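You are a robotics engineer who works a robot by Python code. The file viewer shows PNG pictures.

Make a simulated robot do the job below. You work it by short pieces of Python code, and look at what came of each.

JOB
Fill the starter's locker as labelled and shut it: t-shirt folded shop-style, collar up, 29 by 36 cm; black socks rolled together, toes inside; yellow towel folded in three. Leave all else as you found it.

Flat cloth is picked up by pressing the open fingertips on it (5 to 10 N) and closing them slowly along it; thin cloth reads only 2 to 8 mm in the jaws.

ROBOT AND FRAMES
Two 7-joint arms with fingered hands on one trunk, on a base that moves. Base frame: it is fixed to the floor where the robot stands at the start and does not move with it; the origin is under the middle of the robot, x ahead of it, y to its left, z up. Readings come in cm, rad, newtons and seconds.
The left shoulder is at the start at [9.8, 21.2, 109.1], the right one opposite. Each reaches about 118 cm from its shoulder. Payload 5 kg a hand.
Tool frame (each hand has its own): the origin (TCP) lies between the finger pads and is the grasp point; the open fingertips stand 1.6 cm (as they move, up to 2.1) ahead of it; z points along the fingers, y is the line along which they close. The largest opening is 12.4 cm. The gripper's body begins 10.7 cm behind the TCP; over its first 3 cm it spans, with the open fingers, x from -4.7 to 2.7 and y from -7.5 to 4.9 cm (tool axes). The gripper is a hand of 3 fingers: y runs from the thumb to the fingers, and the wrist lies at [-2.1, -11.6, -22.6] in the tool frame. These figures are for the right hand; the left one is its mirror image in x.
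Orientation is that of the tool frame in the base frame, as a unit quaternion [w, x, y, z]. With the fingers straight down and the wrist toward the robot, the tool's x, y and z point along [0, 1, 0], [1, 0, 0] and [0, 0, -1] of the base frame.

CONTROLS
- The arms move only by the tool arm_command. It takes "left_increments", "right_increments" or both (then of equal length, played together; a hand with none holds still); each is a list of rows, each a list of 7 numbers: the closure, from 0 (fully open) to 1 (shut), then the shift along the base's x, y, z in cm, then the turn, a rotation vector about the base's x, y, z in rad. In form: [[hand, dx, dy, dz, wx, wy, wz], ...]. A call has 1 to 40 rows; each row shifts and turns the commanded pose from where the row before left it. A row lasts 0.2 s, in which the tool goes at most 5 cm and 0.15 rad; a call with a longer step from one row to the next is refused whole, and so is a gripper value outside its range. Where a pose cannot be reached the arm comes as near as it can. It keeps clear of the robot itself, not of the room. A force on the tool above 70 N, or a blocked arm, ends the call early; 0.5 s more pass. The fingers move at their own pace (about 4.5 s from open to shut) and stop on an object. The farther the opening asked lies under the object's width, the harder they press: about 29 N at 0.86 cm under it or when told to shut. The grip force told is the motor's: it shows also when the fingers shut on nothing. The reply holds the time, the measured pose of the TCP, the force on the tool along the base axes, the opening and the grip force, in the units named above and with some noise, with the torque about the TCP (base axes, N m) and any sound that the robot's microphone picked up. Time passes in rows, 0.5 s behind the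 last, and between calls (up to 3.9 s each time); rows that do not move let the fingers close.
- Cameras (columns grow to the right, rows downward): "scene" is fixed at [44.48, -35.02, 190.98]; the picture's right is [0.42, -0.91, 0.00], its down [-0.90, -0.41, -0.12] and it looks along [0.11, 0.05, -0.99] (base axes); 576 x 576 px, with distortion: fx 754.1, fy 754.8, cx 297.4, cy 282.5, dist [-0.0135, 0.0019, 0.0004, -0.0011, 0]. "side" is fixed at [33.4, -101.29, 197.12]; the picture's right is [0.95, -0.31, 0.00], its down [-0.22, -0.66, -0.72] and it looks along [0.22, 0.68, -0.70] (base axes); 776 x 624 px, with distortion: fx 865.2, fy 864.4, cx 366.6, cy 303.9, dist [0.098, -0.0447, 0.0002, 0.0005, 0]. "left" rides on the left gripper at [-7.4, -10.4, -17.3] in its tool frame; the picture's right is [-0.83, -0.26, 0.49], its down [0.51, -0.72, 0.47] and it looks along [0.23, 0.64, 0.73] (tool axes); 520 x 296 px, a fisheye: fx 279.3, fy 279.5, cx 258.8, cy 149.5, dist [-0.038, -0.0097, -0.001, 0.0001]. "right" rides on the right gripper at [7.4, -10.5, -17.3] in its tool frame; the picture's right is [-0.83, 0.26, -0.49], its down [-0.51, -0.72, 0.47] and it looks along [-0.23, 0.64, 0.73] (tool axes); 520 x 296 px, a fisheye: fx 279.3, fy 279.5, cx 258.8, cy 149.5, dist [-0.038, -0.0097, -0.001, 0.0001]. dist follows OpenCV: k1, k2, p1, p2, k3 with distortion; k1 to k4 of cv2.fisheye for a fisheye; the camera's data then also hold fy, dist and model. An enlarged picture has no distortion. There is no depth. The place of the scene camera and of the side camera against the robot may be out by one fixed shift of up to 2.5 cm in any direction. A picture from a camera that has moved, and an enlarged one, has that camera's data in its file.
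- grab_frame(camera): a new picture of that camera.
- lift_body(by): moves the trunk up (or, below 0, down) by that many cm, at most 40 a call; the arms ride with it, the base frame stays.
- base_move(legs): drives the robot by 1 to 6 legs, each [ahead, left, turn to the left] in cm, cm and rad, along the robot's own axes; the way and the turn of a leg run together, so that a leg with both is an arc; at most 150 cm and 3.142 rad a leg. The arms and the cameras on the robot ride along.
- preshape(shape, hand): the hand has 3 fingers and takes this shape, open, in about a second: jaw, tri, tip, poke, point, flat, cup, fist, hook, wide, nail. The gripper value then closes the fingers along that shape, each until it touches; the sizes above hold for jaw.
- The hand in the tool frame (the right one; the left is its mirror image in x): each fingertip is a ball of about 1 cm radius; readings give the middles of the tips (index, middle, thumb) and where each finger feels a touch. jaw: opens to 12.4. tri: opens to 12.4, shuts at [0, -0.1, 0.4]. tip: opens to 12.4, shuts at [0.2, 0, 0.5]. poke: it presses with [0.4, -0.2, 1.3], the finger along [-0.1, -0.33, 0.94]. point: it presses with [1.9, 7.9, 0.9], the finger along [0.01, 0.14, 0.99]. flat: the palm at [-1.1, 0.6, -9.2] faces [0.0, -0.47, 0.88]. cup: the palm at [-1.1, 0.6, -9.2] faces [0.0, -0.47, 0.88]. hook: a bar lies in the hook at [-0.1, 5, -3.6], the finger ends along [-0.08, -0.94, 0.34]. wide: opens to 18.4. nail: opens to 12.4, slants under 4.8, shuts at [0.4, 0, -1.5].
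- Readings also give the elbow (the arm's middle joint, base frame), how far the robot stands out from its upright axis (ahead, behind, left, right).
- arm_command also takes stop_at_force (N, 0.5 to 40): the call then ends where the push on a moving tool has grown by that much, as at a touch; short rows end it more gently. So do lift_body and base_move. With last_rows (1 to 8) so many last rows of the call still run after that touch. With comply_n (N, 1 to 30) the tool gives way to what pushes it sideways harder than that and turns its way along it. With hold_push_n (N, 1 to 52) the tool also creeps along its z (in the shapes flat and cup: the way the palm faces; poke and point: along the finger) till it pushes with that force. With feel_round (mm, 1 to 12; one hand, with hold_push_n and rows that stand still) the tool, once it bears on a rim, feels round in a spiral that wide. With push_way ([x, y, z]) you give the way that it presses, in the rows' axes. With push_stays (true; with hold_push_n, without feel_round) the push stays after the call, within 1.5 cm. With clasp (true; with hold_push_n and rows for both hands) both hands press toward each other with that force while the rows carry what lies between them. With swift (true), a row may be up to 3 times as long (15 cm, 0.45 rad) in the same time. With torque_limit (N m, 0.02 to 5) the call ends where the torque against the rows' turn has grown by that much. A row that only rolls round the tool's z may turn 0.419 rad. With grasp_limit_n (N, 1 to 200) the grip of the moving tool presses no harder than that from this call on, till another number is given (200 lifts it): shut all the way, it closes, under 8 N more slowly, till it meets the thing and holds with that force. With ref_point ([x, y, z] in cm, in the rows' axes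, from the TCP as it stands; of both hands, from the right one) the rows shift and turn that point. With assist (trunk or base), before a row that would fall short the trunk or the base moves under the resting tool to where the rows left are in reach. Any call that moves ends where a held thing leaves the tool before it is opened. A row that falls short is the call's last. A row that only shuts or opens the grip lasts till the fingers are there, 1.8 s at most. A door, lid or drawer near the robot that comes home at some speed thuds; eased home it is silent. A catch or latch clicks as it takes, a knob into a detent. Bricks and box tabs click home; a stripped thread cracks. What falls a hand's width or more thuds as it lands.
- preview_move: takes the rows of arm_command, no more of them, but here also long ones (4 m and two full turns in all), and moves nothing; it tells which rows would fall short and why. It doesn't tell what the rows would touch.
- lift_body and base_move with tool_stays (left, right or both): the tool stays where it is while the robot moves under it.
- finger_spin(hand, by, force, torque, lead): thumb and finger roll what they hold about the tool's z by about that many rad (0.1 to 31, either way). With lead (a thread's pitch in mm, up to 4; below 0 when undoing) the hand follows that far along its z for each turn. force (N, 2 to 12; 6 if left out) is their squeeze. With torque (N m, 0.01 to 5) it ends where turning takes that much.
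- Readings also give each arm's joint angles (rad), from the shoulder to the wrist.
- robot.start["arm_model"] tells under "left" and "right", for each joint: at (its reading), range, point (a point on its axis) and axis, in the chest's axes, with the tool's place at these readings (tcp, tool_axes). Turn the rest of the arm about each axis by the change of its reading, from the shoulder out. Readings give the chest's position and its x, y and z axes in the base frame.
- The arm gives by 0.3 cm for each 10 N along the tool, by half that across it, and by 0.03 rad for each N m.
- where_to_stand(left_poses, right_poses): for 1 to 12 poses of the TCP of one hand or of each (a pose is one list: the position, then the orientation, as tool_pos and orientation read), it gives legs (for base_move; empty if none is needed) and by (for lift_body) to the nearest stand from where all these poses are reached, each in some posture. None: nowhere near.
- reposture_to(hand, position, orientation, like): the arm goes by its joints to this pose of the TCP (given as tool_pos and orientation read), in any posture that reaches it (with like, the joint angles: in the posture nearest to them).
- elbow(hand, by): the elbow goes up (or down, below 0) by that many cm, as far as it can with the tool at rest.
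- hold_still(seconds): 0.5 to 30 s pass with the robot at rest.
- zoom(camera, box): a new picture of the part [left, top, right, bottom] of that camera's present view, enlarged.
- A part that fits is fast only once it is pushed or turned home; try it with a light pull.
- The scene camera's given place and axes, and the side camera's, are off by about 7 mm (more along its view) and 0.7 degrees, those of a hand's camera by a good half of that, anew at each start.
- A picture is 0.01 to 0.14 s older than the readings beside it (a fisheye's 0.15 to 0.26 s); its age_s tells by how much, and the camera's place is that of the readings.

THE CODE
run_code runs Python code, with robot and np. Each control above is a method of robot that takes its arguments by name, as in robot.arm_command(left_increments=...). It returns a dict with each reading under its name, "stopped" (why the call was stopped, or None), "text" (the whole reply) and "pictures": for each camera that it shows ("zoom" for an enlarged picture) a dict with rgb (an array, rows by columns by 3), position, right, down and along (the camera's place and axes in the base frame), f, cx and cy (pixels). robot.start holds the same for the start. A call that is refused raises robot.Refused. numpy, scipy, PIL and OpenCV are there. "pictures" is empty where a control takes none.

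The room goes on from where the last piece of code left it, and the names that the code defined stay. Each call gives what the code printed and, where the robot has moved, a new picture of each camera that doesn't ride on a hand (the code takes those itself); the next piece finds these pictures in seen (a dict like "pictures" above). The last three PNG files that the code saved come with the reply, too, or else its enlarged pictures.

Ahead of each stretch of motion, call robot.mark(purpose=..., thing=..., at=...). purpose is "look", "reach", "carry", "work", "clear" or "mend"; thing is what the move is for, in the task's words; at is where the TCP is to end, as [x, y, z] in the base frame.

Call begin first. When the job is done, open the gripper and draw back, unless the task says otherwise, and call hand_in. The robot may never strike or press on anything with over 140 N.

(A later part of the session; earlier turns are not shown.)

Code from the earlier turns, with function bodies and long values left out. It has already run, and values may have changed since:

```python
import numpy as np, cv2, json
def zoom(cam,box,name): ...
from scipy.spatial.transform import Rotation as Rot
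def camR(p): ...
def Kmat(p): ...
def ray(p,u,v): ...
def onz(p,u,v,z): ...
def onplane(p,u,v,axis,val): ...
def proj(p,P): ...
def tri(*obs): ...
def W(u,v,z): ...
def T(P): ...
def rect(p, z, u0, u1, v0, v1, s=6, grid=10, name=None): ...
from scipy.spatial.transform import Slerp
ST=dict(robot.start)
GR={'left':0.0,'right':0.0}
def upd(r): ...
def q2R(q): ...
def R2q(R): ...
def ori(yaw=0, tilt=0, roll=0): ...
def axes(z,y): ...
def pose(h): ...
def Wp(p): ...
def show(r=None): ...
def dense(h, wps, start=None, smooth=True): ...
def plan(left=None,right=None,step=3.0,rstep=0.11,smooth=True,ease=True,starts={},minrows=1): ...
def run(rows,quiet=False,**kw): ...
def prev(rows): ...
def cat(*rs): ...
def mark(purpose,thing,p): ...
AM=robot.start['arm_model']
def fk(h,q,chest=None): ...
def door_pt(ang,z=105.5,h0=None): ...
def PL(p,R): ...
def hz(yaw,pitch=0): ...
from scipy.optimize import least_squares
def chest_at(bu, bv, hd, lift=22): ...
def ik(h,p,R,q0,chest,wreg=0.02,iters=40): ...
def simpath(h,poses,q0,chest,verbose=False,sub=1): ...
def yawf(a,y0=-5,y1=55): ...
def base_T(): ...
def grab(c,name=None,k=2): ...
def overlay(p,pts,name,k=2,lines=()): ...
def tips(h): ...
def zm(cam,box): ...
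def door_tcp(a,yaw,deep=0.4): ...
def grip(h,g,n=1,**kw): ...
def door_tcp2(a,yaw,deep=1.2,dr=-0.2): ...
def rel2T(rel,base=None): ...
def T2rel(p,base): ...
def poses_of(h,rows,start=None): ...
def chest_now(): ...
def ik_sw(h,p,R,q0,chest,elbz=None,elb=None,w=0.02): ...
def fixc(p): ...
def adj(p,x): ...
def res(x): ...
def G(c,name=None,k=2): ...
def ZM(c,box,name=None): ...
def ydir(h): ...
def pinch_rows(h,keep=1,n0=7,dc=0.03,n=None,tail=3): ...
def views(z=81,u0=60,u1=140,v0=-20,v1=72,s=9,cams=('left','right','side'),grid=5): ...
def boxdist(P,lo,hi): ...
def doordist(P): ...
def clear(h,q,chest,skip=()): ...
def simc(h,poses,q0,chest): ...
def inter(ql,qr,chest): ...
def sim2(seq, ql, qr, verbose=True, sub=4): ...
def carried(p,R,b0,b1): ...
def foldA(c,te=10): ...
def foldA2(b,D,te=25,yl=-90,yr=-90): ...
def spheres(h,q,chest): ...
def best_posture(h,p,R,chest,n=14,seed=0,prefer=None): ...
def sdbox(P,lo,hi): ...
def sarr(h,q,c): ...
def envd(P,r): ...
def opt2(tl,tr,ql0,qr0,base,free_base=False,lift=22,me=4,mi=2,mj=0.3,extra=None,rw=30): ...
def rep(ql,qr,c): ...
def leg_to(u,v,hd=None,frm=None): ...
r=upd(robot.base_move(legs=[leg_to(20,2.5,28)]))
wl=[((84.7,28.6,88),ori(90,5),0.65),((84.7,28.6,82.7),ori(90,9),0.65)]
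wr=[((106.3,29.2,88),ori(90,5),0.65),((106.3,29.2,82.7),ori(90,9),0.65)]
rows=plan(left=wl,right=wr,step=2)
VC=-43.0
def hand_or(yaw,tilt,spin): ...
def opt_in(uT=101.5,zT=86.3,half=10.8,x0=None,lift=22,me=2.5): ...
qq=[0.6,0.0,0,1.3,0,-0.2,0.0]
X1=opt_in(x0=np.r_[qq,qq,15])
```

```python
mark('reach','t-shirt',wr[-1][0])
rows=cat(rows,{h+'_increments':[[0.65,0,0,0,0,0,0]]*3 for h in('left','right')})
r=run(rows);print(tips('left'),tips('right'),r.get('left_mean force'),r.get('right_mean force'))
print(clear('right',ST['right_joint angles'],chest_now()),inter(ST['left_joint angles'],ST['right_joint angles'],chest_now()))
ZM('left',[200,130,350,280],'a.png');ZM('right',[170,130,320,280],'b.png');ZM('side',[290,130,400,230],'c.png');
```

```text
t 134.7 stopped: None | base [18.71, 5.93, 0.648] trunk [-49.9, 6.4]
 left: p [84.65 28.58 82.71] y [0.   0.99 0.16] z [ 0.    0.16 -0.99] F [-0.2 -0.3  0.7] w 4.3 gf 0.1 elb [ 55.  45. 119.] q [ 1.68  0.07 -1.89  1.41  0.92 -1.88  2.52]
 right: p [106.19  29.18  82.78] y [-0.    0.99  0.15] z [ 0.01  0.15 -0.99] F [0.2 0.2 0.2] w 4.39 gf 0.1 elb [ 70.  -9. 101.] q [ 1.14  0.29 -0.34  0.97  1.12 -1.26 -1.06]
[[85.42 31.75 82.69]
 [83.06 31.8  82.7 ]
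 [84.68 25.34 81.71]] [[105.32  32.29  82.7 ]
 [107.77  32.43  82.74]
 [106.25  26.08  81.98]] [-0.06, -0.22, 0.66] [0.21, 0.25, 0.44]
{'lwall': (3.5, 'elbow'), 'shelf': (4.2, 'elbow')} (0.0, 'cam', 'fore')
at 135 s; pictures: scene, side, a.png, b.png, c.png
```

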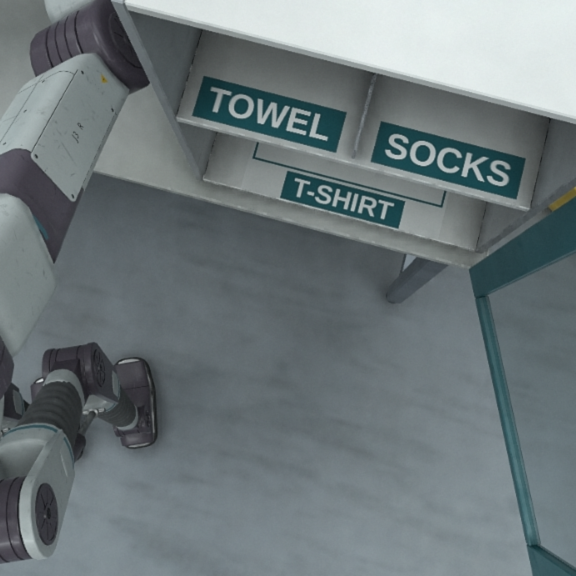

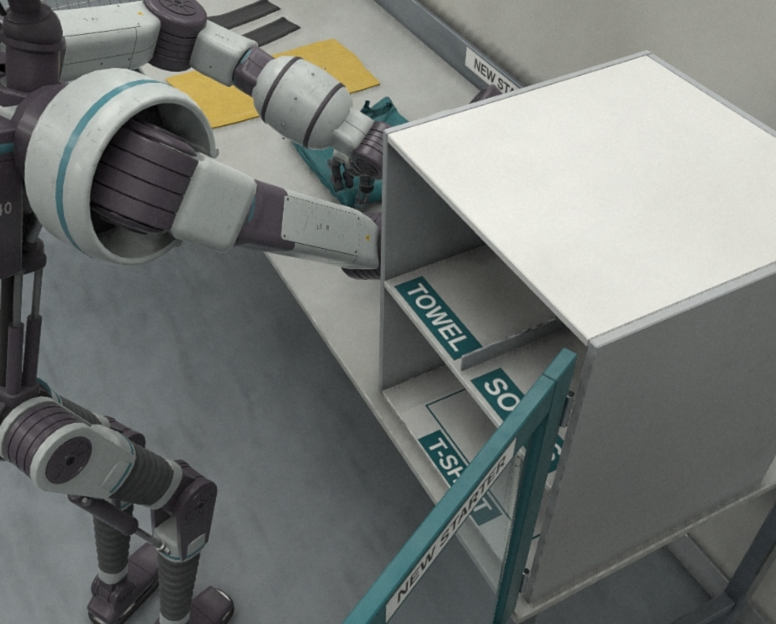

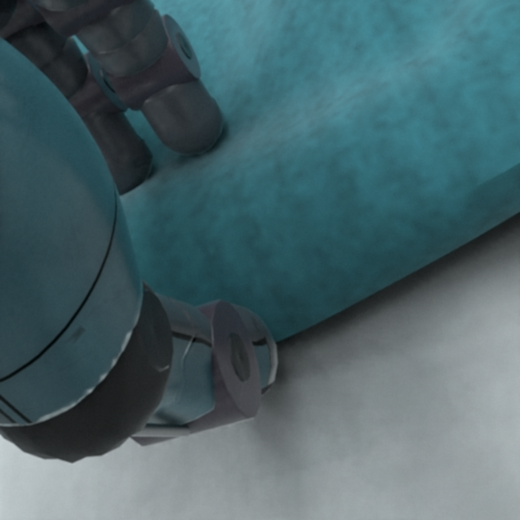

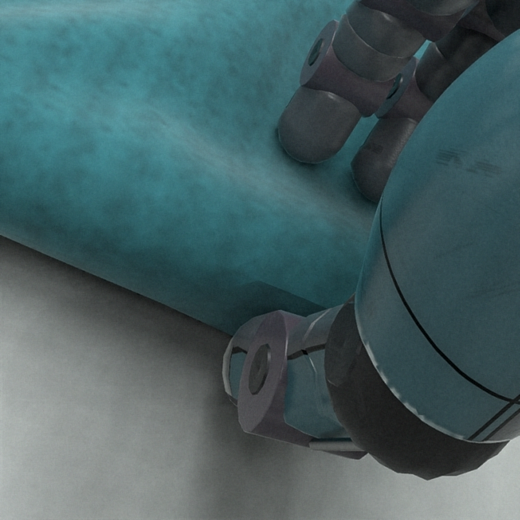

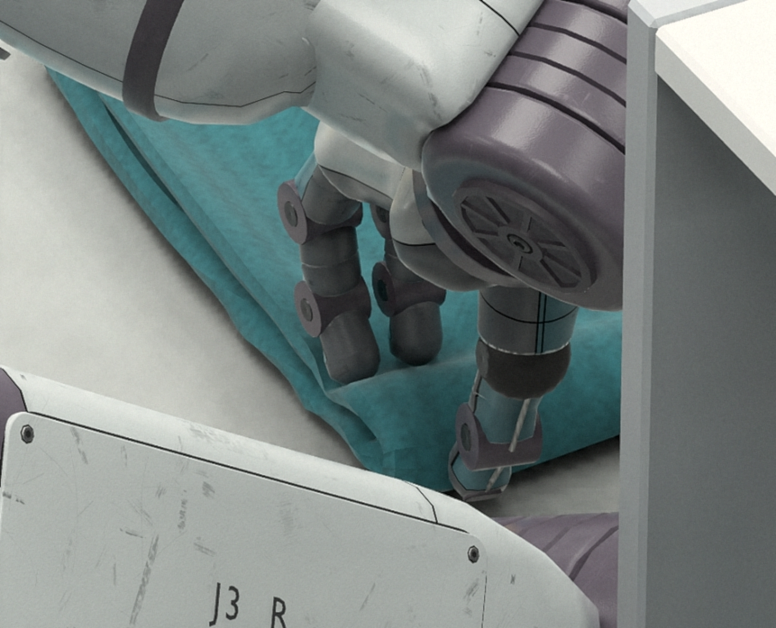

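```python
def close_rows(h,keep,dz0=0,dz1=0,n=12,tail=3,g1=1.0):
    g=GR[h];y=ydir(h).copy();y[2]=0;y/=np.linalg.norm(y)
    rows=[[g,0,0,dz0/2,0,0,0]]*2 if dz0 else []
    for i in range(n):
        d=Wp(y*keep*(g1-g)/n*6.0);rows=rows+[[g+(g1-g)*(i+1)/n,float(d[0]),float(d[1]),dz1/n,0,0,0]]
    return rows+[[g1,0,0,0,0,0,0]]*tail
r=run({'left_increments':close_rows('left',-0.5,-0.35,0.1),'right_increments':close_rows('right',-0.5,-0.45,0.1)})
print(tips('left'),tips('right'),r.get('left_mean force'),r.get('right_mean force'))
G('left','a.png');G('right','b.png');ZM('side',[290,130,400,230],'c.png');
```

```text
t 139.3 stopped: None | base [18.71, 5.93, 0.648] trunk [-49.9, 6.4]
 left: p [84.68 27.55 82.5 ] y [0.   0.99 0.16] z [ 0.    0.16 -0.99] F [0.5 0.6 2.5] w 1.15 gf 28.5 elb [ 56.  44. 119.] q [ 1.68  0.04 -1.89  1.4   0.93 -1.88  2.54]
 right: p [106.17  28.14  82.57] y [-0.    0.99  0.15] z [ 0.01  0.15 -0.99] F [-0.5  1.6  3.3] w 1.19 gf 29.1 elb [ 70.  -9. 101.] q [ 1.12  0.3  -0.34  0.98  1.13 -1.26 -1.07]
[[85.43 29.15 82.31]
 [83.09 29.2  82.38]
 [84.8  26.76 82.19]] [[105.26  29.67  82.39]
 [107.64  29.73  82.45]
 [106.02  27.07  82.36]] [0.32, 0.6, 2.44] [-0.64, 1.36, 3.28]
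at 139 s; pictures: scene, side, a.png, b.png, c.png
```

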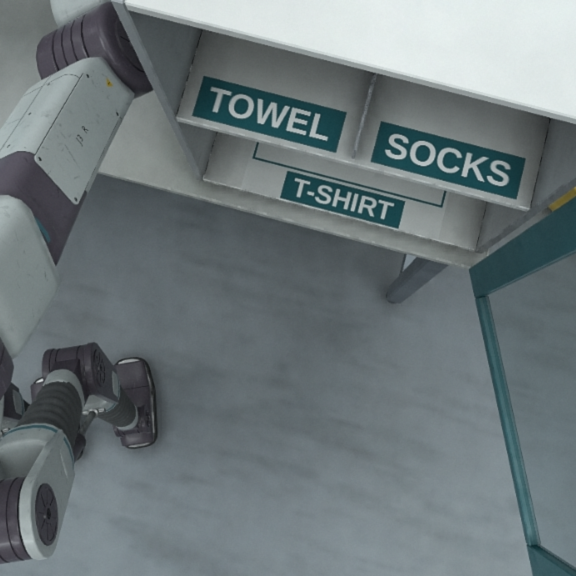

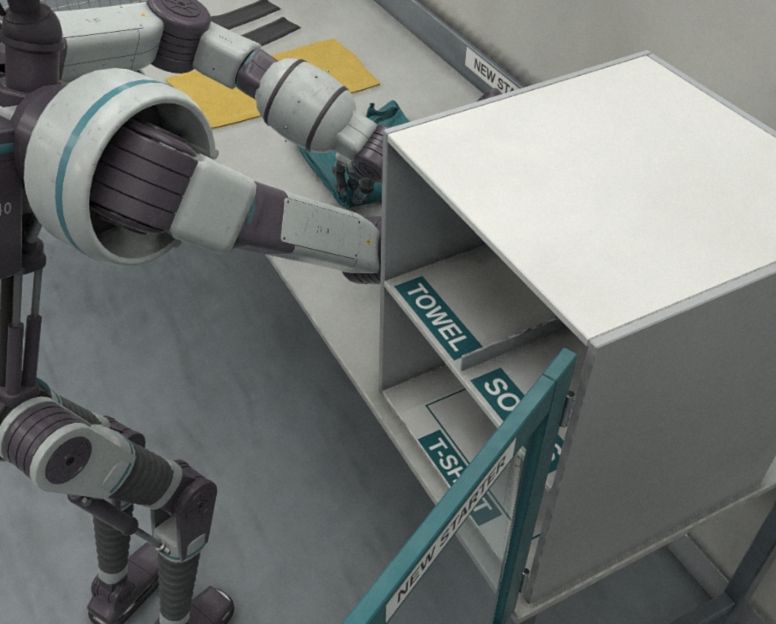

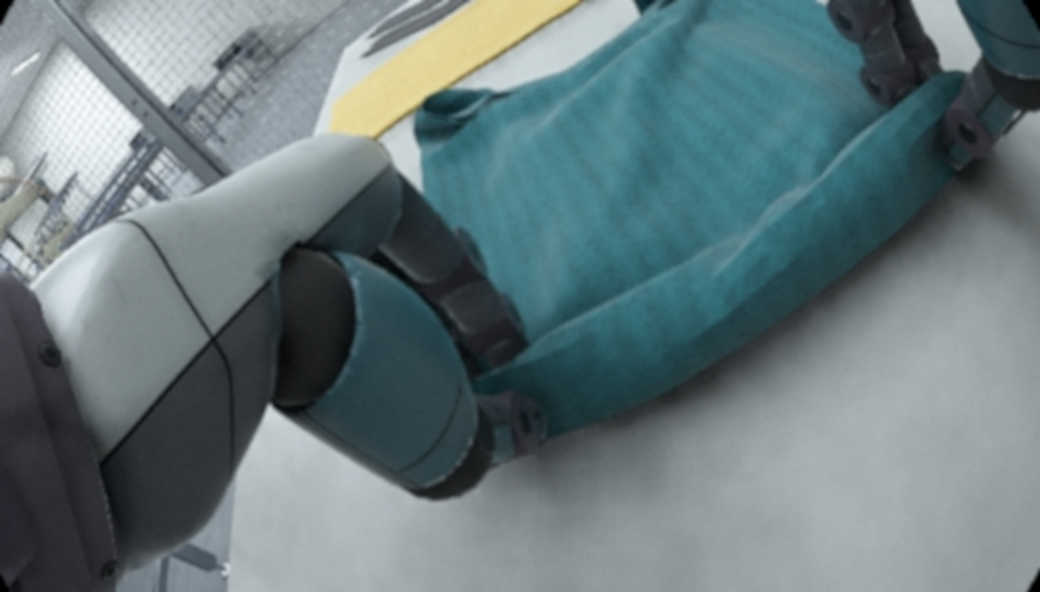

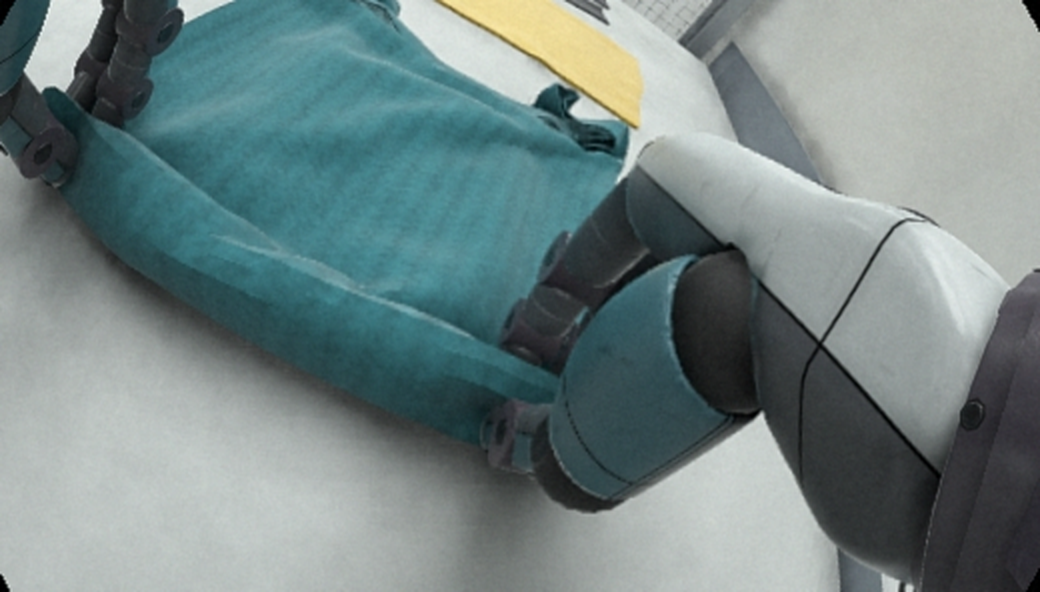

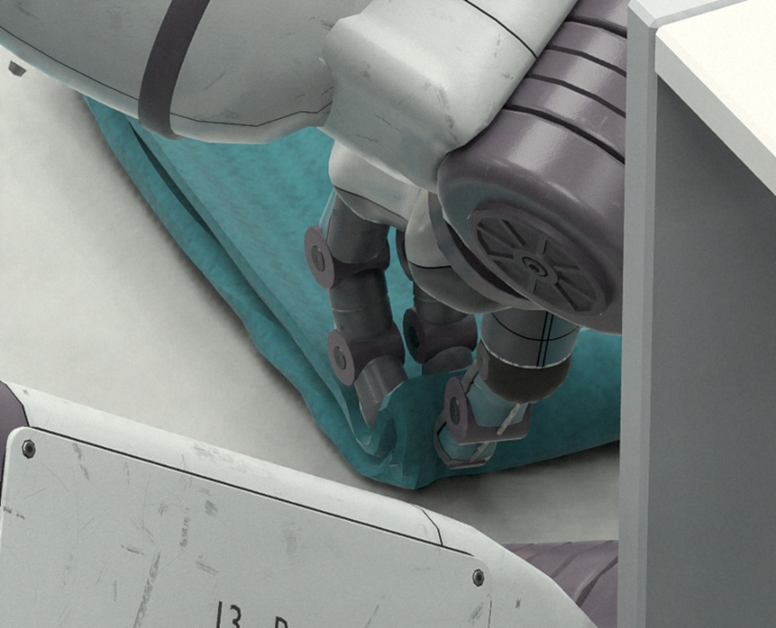

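```python
def pair(c,yaw,tilt,half=10.8,rollL=0,rollR=0):
    a=np.radians(yaw);l=np.array([-np.sin(a),np.cos(a),0])*half
    return (np.array(c)+l,ori(yaw,tilt,rollL)),(np.array(c)-l,ori(yaw,tilt,rollR))
def pairplan(seq,**kw):
    P=[pair(*s) for s in seq];return plan(left=[p[0] for p in P],right=[p[1] for p in P],**kw),P
for seq in ([((95.4,29,90),88,7),((95,31,102),84,5),((94,32,113),78,5),((91,32,121),68,8),((86,33,123),50,15),((80,33,123),30,25)],
            [((95.4,29,90),88,7),((95,31,102),82,5),((94,32,113),72,5),((91,32,121),60,10),((86,33,123),45,18),((80,33,123),27,30)]):
    rows,P=pairplan(seq,step=3,rstep=0.08);prev(rows)
print(sim2([(chest_now(),a,b) for a,b in P],ST['left_joint angles'],ST['right_joint angles'])[0])
```

```text
preview 24 rows: every row is in reach
left fingertips at the last pose, as now bent (base frame): [[67.9, 55.0, 123.3], [66.3, 56.9, 123.3], [65.6, 54.0, 122.4]]
right fingertips at the last pose, as now bent (base frame): [[80.7, 39.8, 123.2], [82.2, 38.0, 123.1], [79.3, 37.7, 122.4]]
preview 24 rows: every row is in reach
left fingertips at the last pose, as now bent (base frame): [[68.3, 55.3, 123.4], [66.9, 57.2, 123.4], [66.1, 54.5, 122.4]]
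right fingertips at the last pose, as now bent (base frame): [[80.3, 39.4, 123.3], [81.7, 37.5, 123.3], [78.9, 37.3, 122.3]]
   l [85. 29. 90.] err 0.0 q [ 2.   0.1 -2.1  1.5  1.2 -1.7  2.6] elb [ 57.  45. 131.] m0.28j6 {}
   r [106.  29.  90.] err 0.0 q [ 1.2  0.3 -0.4  1.1  1.1 -1.3 -0.9] elb [ 72. -10. 103.] m0.67j6 {'lwall': (2.3, 'elbow'), 'shelf': (2.6, 'elbow')}
   inter (1.4, 'cam', 'fore')
   l [ 84.  33. 102.] err 0.0 q [ 2.2  0.2 -2.1  1.7  1.3 -1.7  2.4] elb [ 53.  49. 142.] m0.34j6 {}
   r [106.  29. 102.] err 0.0 q [ 1.3  0.3 -0.4  1.2  1.  -1.5 -0.6] elb [ 74. -10. 106.] m0.55j6 {'lwall': (2.6, 'elbow'), 'shelf': (2.6, 'elbow')}
   inter (1.6, 'cam', 'cam')
   l [ 84.  35. 113.] err 0.0 q [ 2.4  0.3 -2.   1.8  1.3 -1.6  2.2] elb [ 48.  52. 150.] m0.40j6 {}
   r [104.  29. 113.] err 0.0 q [ 1.3  0.4 -0.4  1.4  1.  -1.5 -0.3] elb [ 76. -11. 110.] m0.49j6 {'lwall': (0.8, 'elbow'), 'shelf': (1.7, 'elbow')}
   inter (1.6, 'cam', 'cam')
   l [ 82.  37. 121.] err 0.0 q [ 2.5  0.4 -2.   1.9  1.3 -1.6  2. ] elb [ 42.  55. 154.] m0.43j6 {}
   r [100.  27. 121.] err 0.0 q [ 1.4  0.5 -0.5  1.7  1.  -1.5  0. ] elb [ 77. -16. 112.] m0.49j6 {'lwall': (-3.8, 'elbow'), 'shelf': (-0.3, 'elbow')}
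   inter (1.6, 'cam', 'cam')
   l [ 78.  41. 123.] err 0.0 q [ 2.5  0.6 -2.   2.1  1.  -1.5  1.9] elb [ 36.  62. 152.] m0.40j4 {}
   r [ 94.  25. 123.] err 0.0 q [ 1.3  0.6 -0.5  2.   0.7 -1.5  0.5] elb [ 76. -21. 111.] m0.49j6 {'lwall': (-6.7, 'elbow'), 'shelf': (-4.4, 'elbow')}
   inter (1.6, 'cam', 'cam')
   l [ 75.  43. 123.] err 0.0 q [ 2.4  0.8 -1.9  2.3  0.6 -1.3  1.7] elb [ 27.  68. 145.] m0.18j4 {}
   r [ 85.  23. 123.] err 0.0 q [ 1.4  0.7 -0.8  2.3  0.4 -1.7  1. ] elb [ 77. -25. 114.] m0.17j4 {'lwall': (-6.0, 'upper'), 'shelf': (-2.7, 'elbow')}
   inter (1.6, 'cam', 'cam')
{'err': np.float64(0.0), 'inter': 1.4, 'env': -6.7, 'margin': np.float64(0.17)}
at 139 s; pictures: scene, side
```

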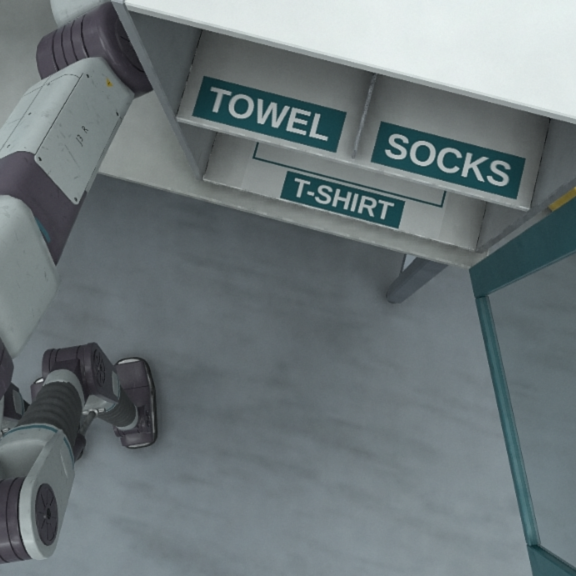

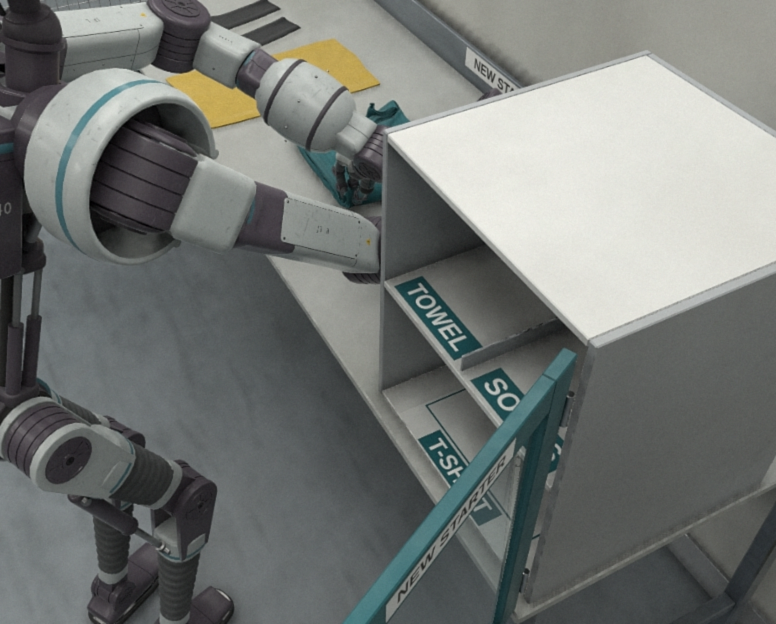

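```python
seq=[((95.4,30.5,90),89,7),((95.3,35,102),88,5),((95,39,112),86,5),((94.5,42,120.5),84,7)]
rows,P=pairplan(seq,step=2.5,rstep=0.08);prev(rows)
print(sim2([(chest_now(),a,b) for a,b in P],ST['left_joint angles'],ST['right_joint angles'])[0])
```

```text
preview 18 rows: every row is in reach
left fingertips at the last pose, as now bent (base frame): [[75.7, 58.7, 120.3], [73.3, 58.5, 120.3], [75.2, 56.1, 120.2]]
right fingertips at the last pose, as now bent (base frame): [[95.6, 60.0, 120.2], [98.0, 60.1, 120.2], [96.6, 57.5, 120.2]]
   l [85. 31. 90.] err 0.0 q [ 2.   0.1 -2.1  1.5  1.2 -1.7  2.6] elb [ 56.  46. 131.] m0.28j6 {}
   r [106.  30.  90.] err 0.0 q [ 1.2  0.3 -0.4  1.1  1.1 -1.3 -0.9] elb [ 72.  -8. 103.] m0.67j6 {'lwall': (3.8, 'elbow'), 'shelf': (3.9, 'elbow')}
   inter (1.2, 'cam', 'fore')
   l [ 85.  35. 102.] err 0.0 q [ 2.2  0.2 -2.1  1.6  1.4 -1.7  2.5] elb [ 53.  50. 142.] m0.33j6 {}
   r [106.  35. 102.] err 0.0 q [ 1.3  0.3 -0.4  1.1  1.  -1.4 -0.8] elb [ 75.  -5. 109.] m0.56j6 {}
   inter (1.6, 'cam', 'cam')
   l [ 84.  40. 112.] err 0.0 q [ 2.3  0.3 -2.1  1.7  1.4 -1.7  2.3] elb [ 49.  52. 149.] m0.34j6 {}
   r [106.  38. 112.] err 0.0 q [ 1.5  0.2 -0.4  1.1  1.  -1.5 -0.6] elb [ 76.  -1. 115.] m0.50j6 {}
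   inter (1.6, 'cam', 'cam')
   l [ 84.  43. 120.] err 0.0 q [ 2.5  0.3 -2.1  1.7  1.5 -1.7  2.2] elb [ 45.  53. 154.] m0.33j6 {}
   r [105.  41. 120.] err 0.0 q [ 1.6  0.2 -0.4  1.   1.  -1.5 -0.6] elb [ 77.   1. 119.] m0.48j6 {}
   inter (1.6, 'cam', 'cam')
{'err': np.float64(0.0), 'inter': 1.2, 'env': 3.8, 'margin': np.float64(0.28)}
at 139 s; pictures: scene, side
```

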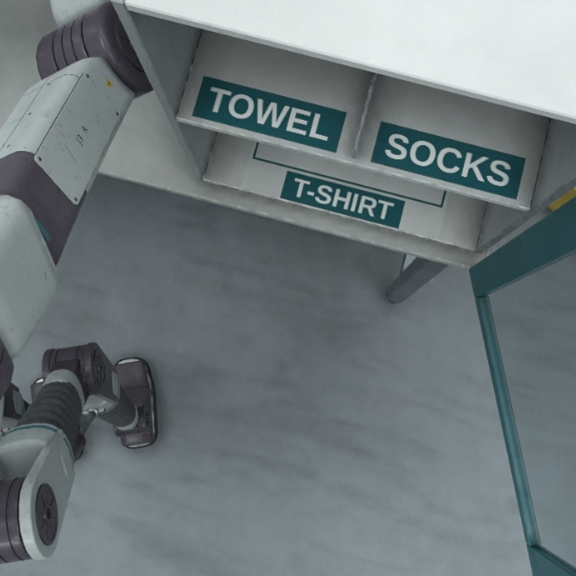

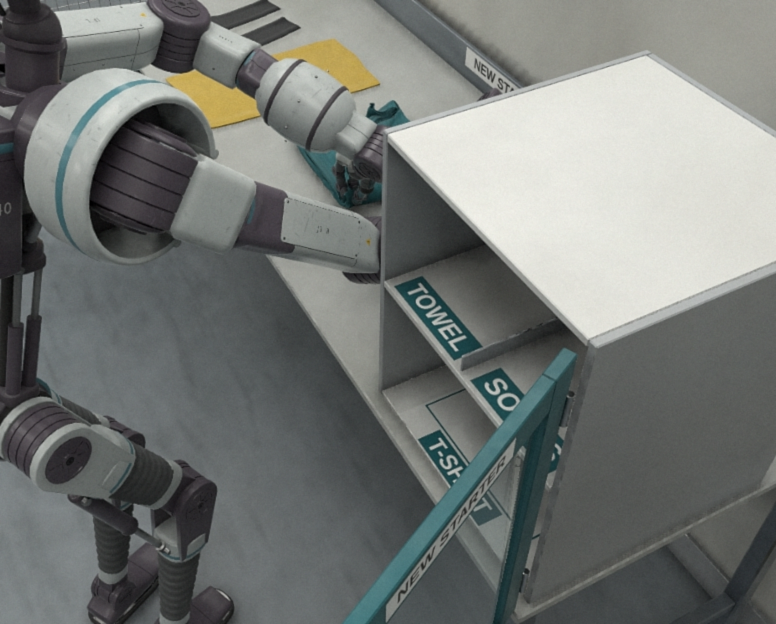

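```python
mark('carry','t-shirt',(101.5,VC-10.8,85))
r=run(rows)
print(clear('right',ST['right_joint angles'],chest_now()))
G('left','a.png');G('right','b.png');ZM('side',[230,0,460,230],'c.png');
```

```text
t 143.9 stopped: None | base [18.71, 5.93, 0.648] trunk [-49.9, 6.4]
 left: p [ 83.77  43.13 120.53] y [0.1  0.99 0.11] z [ 0.01  0.11 -0.99] F [-0.  -0.1 -0.6] w 0.97 gf 29.7 elb [ 45.  55. 150.] q [ 2.38  0.35 -1.95  1.67  1.37 -1.79  2.18]
 right: p [105.27  40.84 120.36] y [0.11 0.99 0.12] z [ 0.01  0.12 -0.99] F [-0.2  0.  -0.7] w 0.99 gf 29.1 elb [ 77.   1. 119.] q [ 1.59  0.17 -0.4   1.03  1.   -1.54 -0.55]
{}
at 145 s; pictures: scene, side, a.png, b.png, c.png
```

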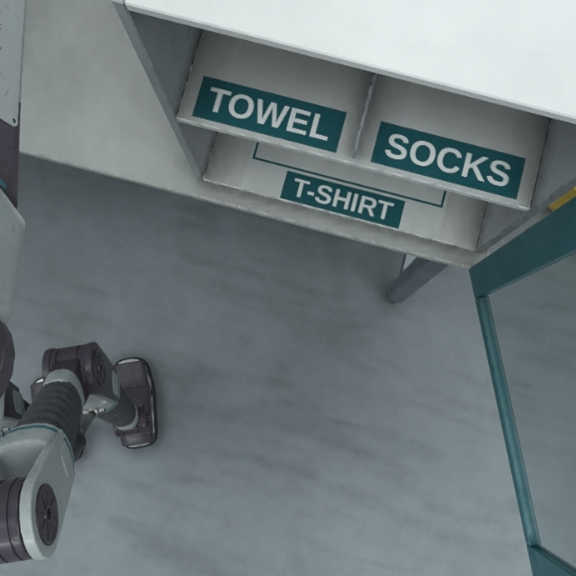

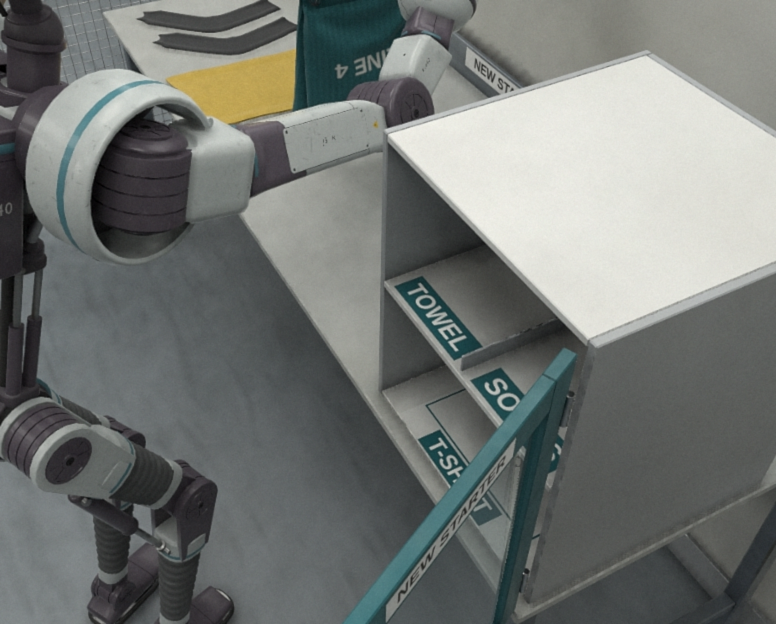

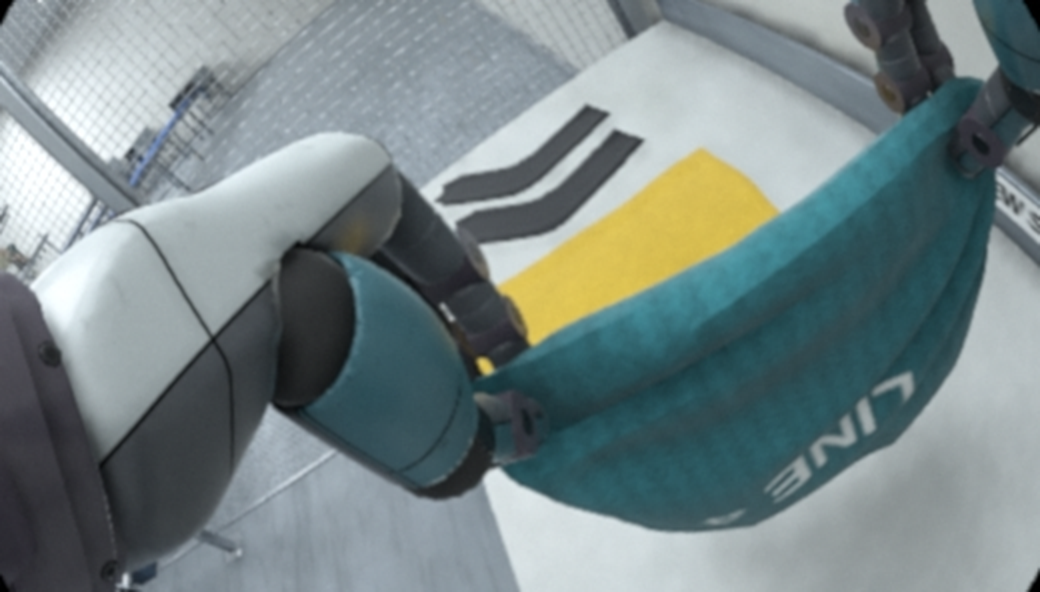

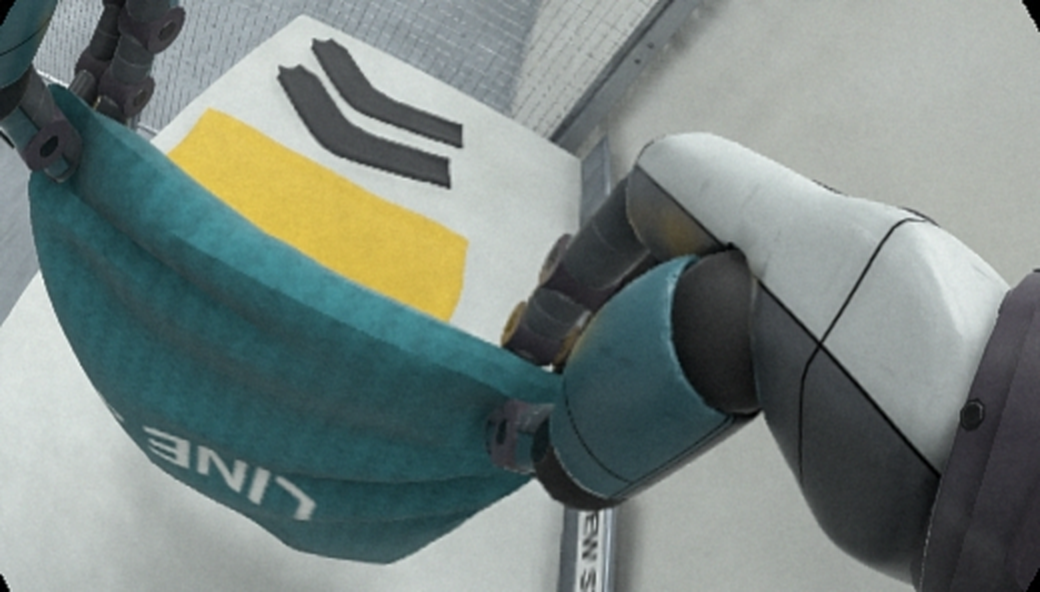

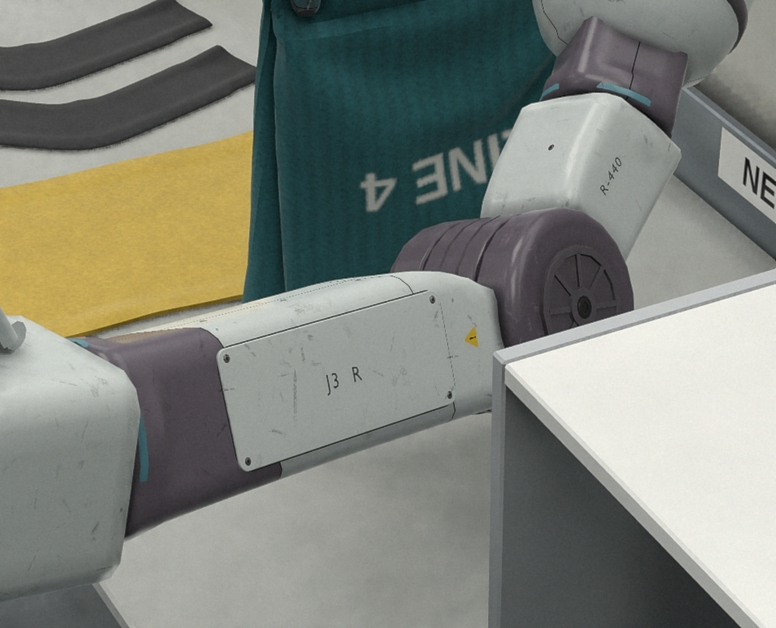

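```python
b_=(*base_T()[0],base_T()[1]);lg=leg_to(-37,-2,0)
ql=np.array(ST['left_joint angles']);qr=np.array(ST['right_joint angles'])
def arc_bases(b,lg,n=8):
    out=[];u,v,h=b;h=np.radians(h)
    for i in range(n*5):
        hm=h+lg[2]/(n*5)/2;u+=(lg[0]*np.cos(hm)-lg[1]*np.sin(hm))/(n*5);v+=(lg[0]*np.sin(hm)+lg[1]*np.cos(hm))/(n*5);h+=lg[2]/(n*5)
        if i%5==4: out.append((u,v,np.degrees(h)))
    return out
for bb in arc_bases(b_,lg):
    c=chest_at(*bb);print(np.array(bb),T(fk('right',qr,c)[0]),clear('right',qr,c),clear('left',ql,c))
```

```text
[12.6   0.56 23.74] [100.82  33.35 120.48] {} {}
[ 5.65 -1.06 20.35] [ 95.64  26.45 120.48] {'lwall': (2.3, 'elbow')} {}
[-1.4  -2.27 16.95] [ 90.07  19.87 120.48] {'lwall': (2.0, 'elbow')} {}
[-8.5  -3.06 13.56] [ 84.12  13.64 120.48] {'lwall': (3.6, 'fore'), 'top': (4.9, 'fore')} {}
[-15.64  -3.43  10.17] [ 77.81   7.76 120.48] {'lwall': (1.0, 'fore'), 'top': (1.1, 'fore')} {}
[-22.78  -3.38   6.78] [ 71.16   2.27 120.48] {'lwall': (1.8, 'fore'), 'top': (1.8, 'fore')} {}
[-29.91  -2.9    3.39] [ 64.2   -2.82 120.48] {'lwall': (3.0, 'wrist'), 'top': (2.9, 'wrist')} {}
[-37.  -2.   0.] [ 56.95  -7.49 120.48] {} {}
at 145 s; pictures: none, as the robot has not moved
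```

```python
lg=leg_to(-39,14,0);ok=True
for bb in arc_bases(b_,lg):
    c=chest_at(*bb);cl=clear('right',qr,c);print(np.array(bb),T(fk('right',qr,c)[0]),cl)
    if any(v[0]<4 for v in cl.values()): ok=False
if ok:
    r=upd(robot.base_move(legs=[lg]));show(r);print(base_T())
    G('left','a.png');G('right','b.png');ZM('side',[100,0,400,400],'c.png');
```

```text
[11.94  2.48 23.74] [100.15  35.28 120.48] {}
[ 4.44  2.82 20.35] [ 94.43  30.34 120.48] {}
[-3.04  3.6  16.95] [ 88.43  25.74 120.48] {}
[-10.45   4.82  13.56] [ 82.17  21.52 120.48] {}
[-17.78   6.48  10.17] [ 75.66  17.67 120.48] {}
[-25.     8.56   6.78] [ 68.94  14.21 120.48] {}
[-32.08  11.07   3.39] [ 62.03  11.15 120.48] {}
[-39.  14.   0.] [ 54.95   8.51 120.48] {}
t 148.8 stopped: None | base [-41.08, 6.8, 0.174] trunk [-49.8, 6.5]
 left: p [ 36.76  20.35 120.53] y [0.54 0.83 0.11] z [ 0.06  0.1  -0.99] F [-0.  -0.1 -0.7] w 0.96 gf 29.0 elb [  8.  48. 150.] q [ 2.38  0.35 -1.95  1.67  1.37 -1.79  2.18]
 right: p [ 54.89   8.51 120.37] y [0.54 0.83 0.12] z [ 0.06  0.11 -0.99] F [ 0.1  0.3 -1.1] w 0.97 gf 29.1 elb [ 12. -14. 119.] q [ 1.59  0.17 -0.4   1.03  1.   -1.54 -0.55]
(array([-39.28,  13.83]), np.float64(-0.03053436472367629))
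at 150 s; pictures: scene, side, a.png, b.png, c.png
```

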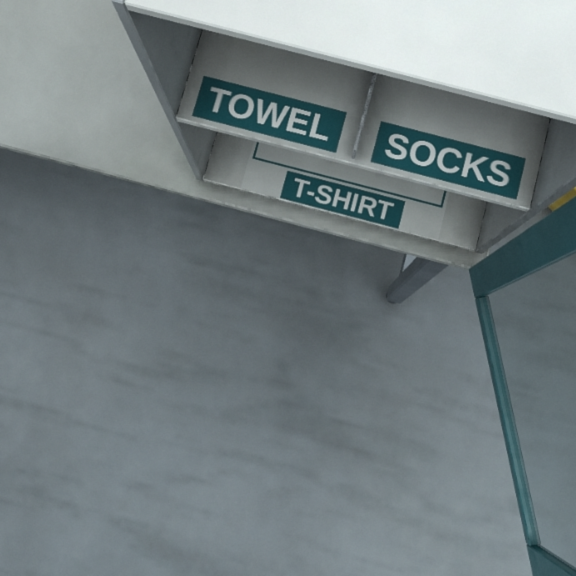

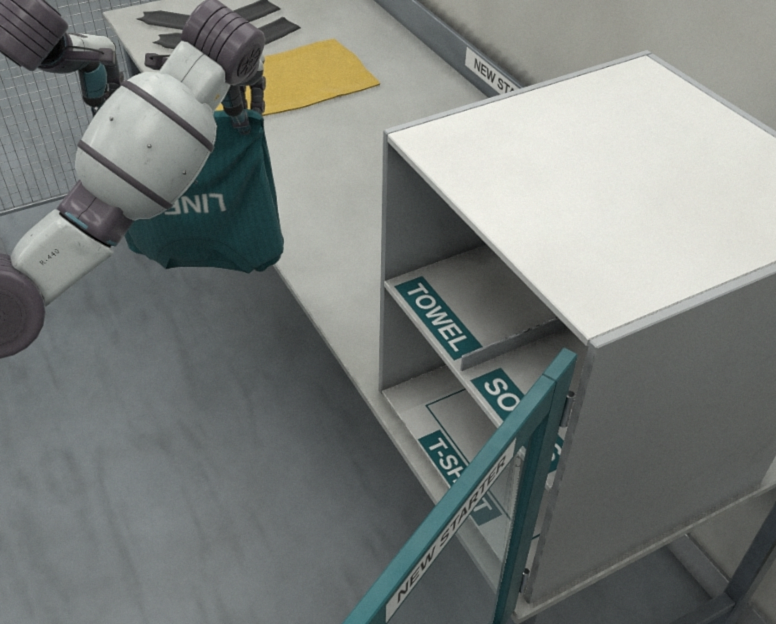

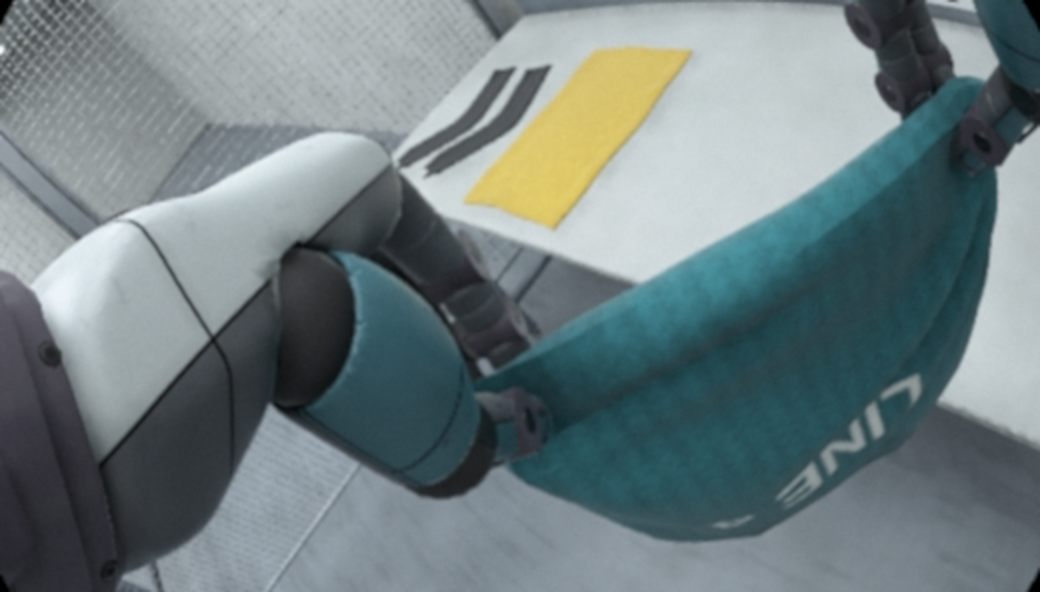

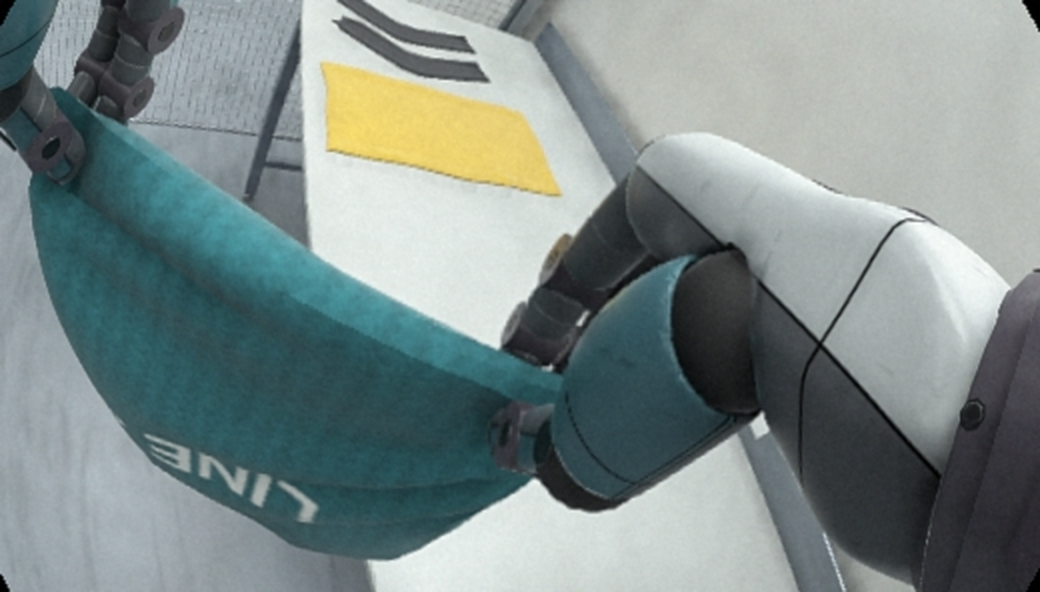

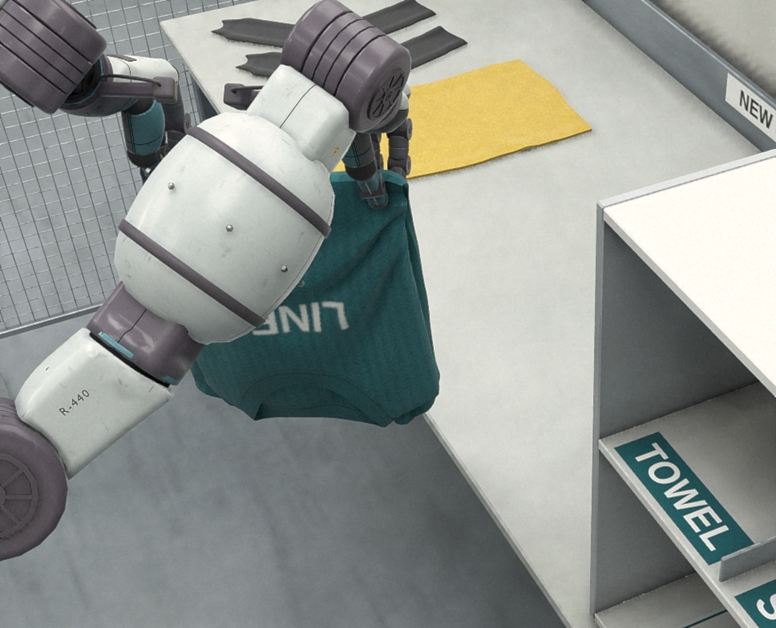

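```python
bn=(*base_T()[0],base_T()[1]);c=chest_now()
def target_from(q,h,c):
    t,Rt,_,_=fk(h,q,c);return T(t),Rot.from_matrix(Rt)
tL=target_from(X1[:7],'left',c);tR=target_from(X1[7:14],'right',c);print(tL[0],tR[0])
P=[pair((46,14,117),42,10),pair((47.5,14,108),22,20),pair((49.5,14,96),6,30)]
def blend(a,b,t): return Slerp([0,1],Rot.concatenate([a,b]))(t)
wl=[P[0][0],P[1][0],(P[2][0][0],blend(P[2][0][1],tL[1],0.5)),tL];wr=[P[0][1],P[1][1],(P[2][1][0],blend(P[2][1][1],tR[1],0.5)),tR]
rows=plan(left=wl,right=wr,step=2.6,rstep=0.07);prev(rows)
print(sim2([(c,a,b) for a,b in zip(wl,wr)],ST['left_joint angles'],ST['right_joint angles'])[0])
```

```text
[51.13 24.73 86.27] [51.12  3.13 86.27]
preview 22 rows: every row is in reach
left fingertips at the last pose, as now bent (base frame): [[47.7, 32.5, 86.4], [47.4, 34.6, 87.1], [45.5, 33.1, 85.5]]
right fingertips at the last pose, as now bent (base frame): [[51.2, 12.7, 86.8], [51.3, 10.3, 86.5], [49.1, 11.9, 85.6]]
   l [ 39.  22. 117.] err 0.0 q [ 2.4  0.4 -2.   1.8  1.2 -1.6  2. ] elb [  7.  51. 150.] m0.41j6 {}
   r [ 53.   6. 117.] err 0.0 q [ 1.4  0.2 -0.4  1.3  0.9 -1.5 -0.3] elb [  9. -18. 112.] m0.55j6 {}
   inter (1.6, 'cam', 'cam')
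   l [ 43.  24. 108.] err 0.0 q [ 2.1  0.6 -1.9  1.8  0.7 -1.4  1.8] elb [  8.  58. 138.] m0.56j6 {}
   r [ 52.   4. 108.] err 0.0 q [ 1.1  0.3 -0.4  1.6  0.5 -1.2  0.1] elb [  1. -20. 101.] m0.70j2 {}
   inter (1.6, 'cam', 'cam')
   l [48. 25. 96.] err 0.0 q [ 1.8  0.6 -1.9  1.7  0.1 -1.1  1.7] elb [  6.  60. 126.] m0.63j3 {}
   r [51.  3. 96.] err 0.0 q [ 0.8  0.2 -0.3  1.7 -0.1 -0.9  0.5] elb [ -9. -13.  91.] m0.56j2 {}
   inter (1.2, 'cam', 'cam')
   l [51. 25. 86.] err 0.0 q [ 1.7  0.6 -1.9  1.5 -0.2 -1.   1.7] elb [  7.  57. 120.] m0.63j3 {}
   r [51.  3. 86.] err 0.0 q [ 0.7  0.  -0.3  1.5 -0.4 -0.7  0.7] elb [-13.  -8.  88.] m0.44j2 {}
   inter (1.6, 'cam', 'cam')
{'err': np.float64(0.0), 'inter': 1.2, 'env': 99, 'margin': np.float64(0.41)}
at 150 s; pictures: scene, side
```

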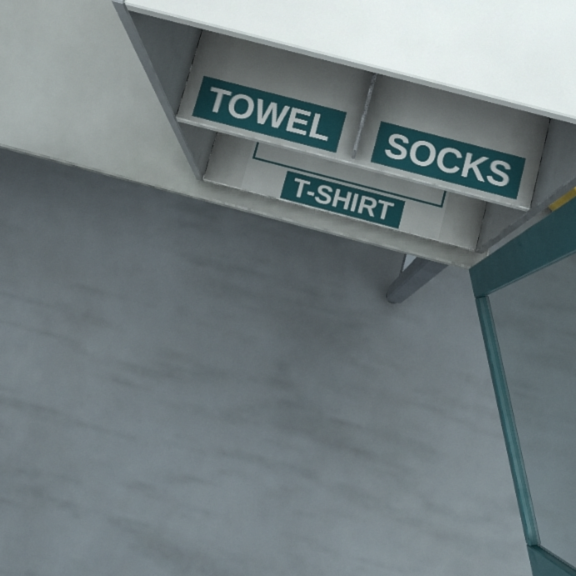

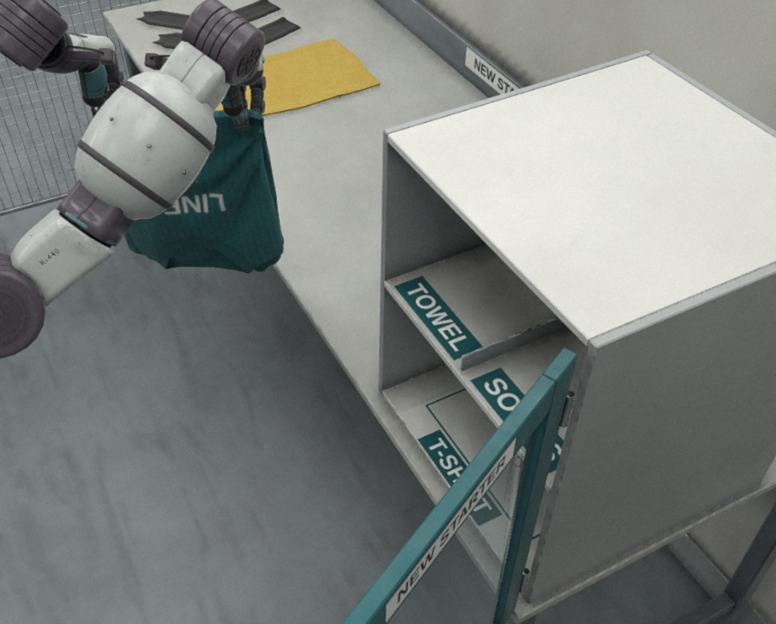

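```python
r=run(rows)
if not r['stopped']:
    dz=89-T(ST['left_elbow'])[2]
    r=upd(robot.elbow(hand='left',by=float(dz)));show(r)
for h,qt in(('left',X1[:7]),('right',X1[7:14])):
    q0=np.array(ST[h+'_joint angles']);p0=pose(h)[0]
    print(h,[np.round(T(fk(h,q0*(1-t)+qt*t)[0])-p0,1) for t in(0.25,0.5,0.75,1)])
```

```text
t 154.9 stopped: None | base [-41.08, 6.8, 0.174] trunk [-49.8, 6.5]
 left: p [51.14 24.66 86.24] y [ 0.8  -0.23  0.55] z [ 0.59  0.17 -0.79] F [-0.4 -0.7 -0.5] w 0.81 gf 28.6 elb [  9.  55. 125.] q [ 1.81  0.49 -2.15  1.53 -0.11 -1.01  1.85]
 right: p [51.14  3.15 86.22] y [ 0.81 -0.21  0.55] z [ 0.57  0.04 -0.82] F [0.  0.6 0.1] w 0.69 gf 29.5 elb [-11. -16.  90.] q [ 0.8   0.22 -0.49  1.53 -0.39 -0.82  0.98]
t 158.6 stopped: None | base [-41.07, 6.8, 0.174] trunk [-49.8, 6.5]
 left: p [51.17 24.79 86.17] y [ 0.8  -0.23  0.55] z [ 0.59  0.18 -0.79] F [-0.7 -0.9 -0.7] w 0.81 gf 28.5 elb [-12.  41.  89.] q [ 0.76  0.15 -0.39  1.53 -0.31 -0.71  0.32]
 right: p [51.17  3.16 86.2 ] y [ 0.81 -0.21  0.55] z [ 0.57  0.04 -0.82] F [ 0.1  1.  -0.1] w 0.69 gf 29.6 elb [-11. -16.  90.] q [ 0.8   0.22 -0.49  1.52 -0.39 -0.82  0.97]
left [array([ 0.5, -0.6,  1.1]), array([ 0.7, -0.7,  1.6]), array([ 0.6, -0.4,  1.3]), array([ 0. , -0. ,  0.1])]
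right [array([0.9, 1.1, 1.9]), array([1.2, 1.2, 2.6]), array([1. , 0.8, 2.1]), array([0. , 0. , 0.1])]
at 159 s; pictures: scene, side
```

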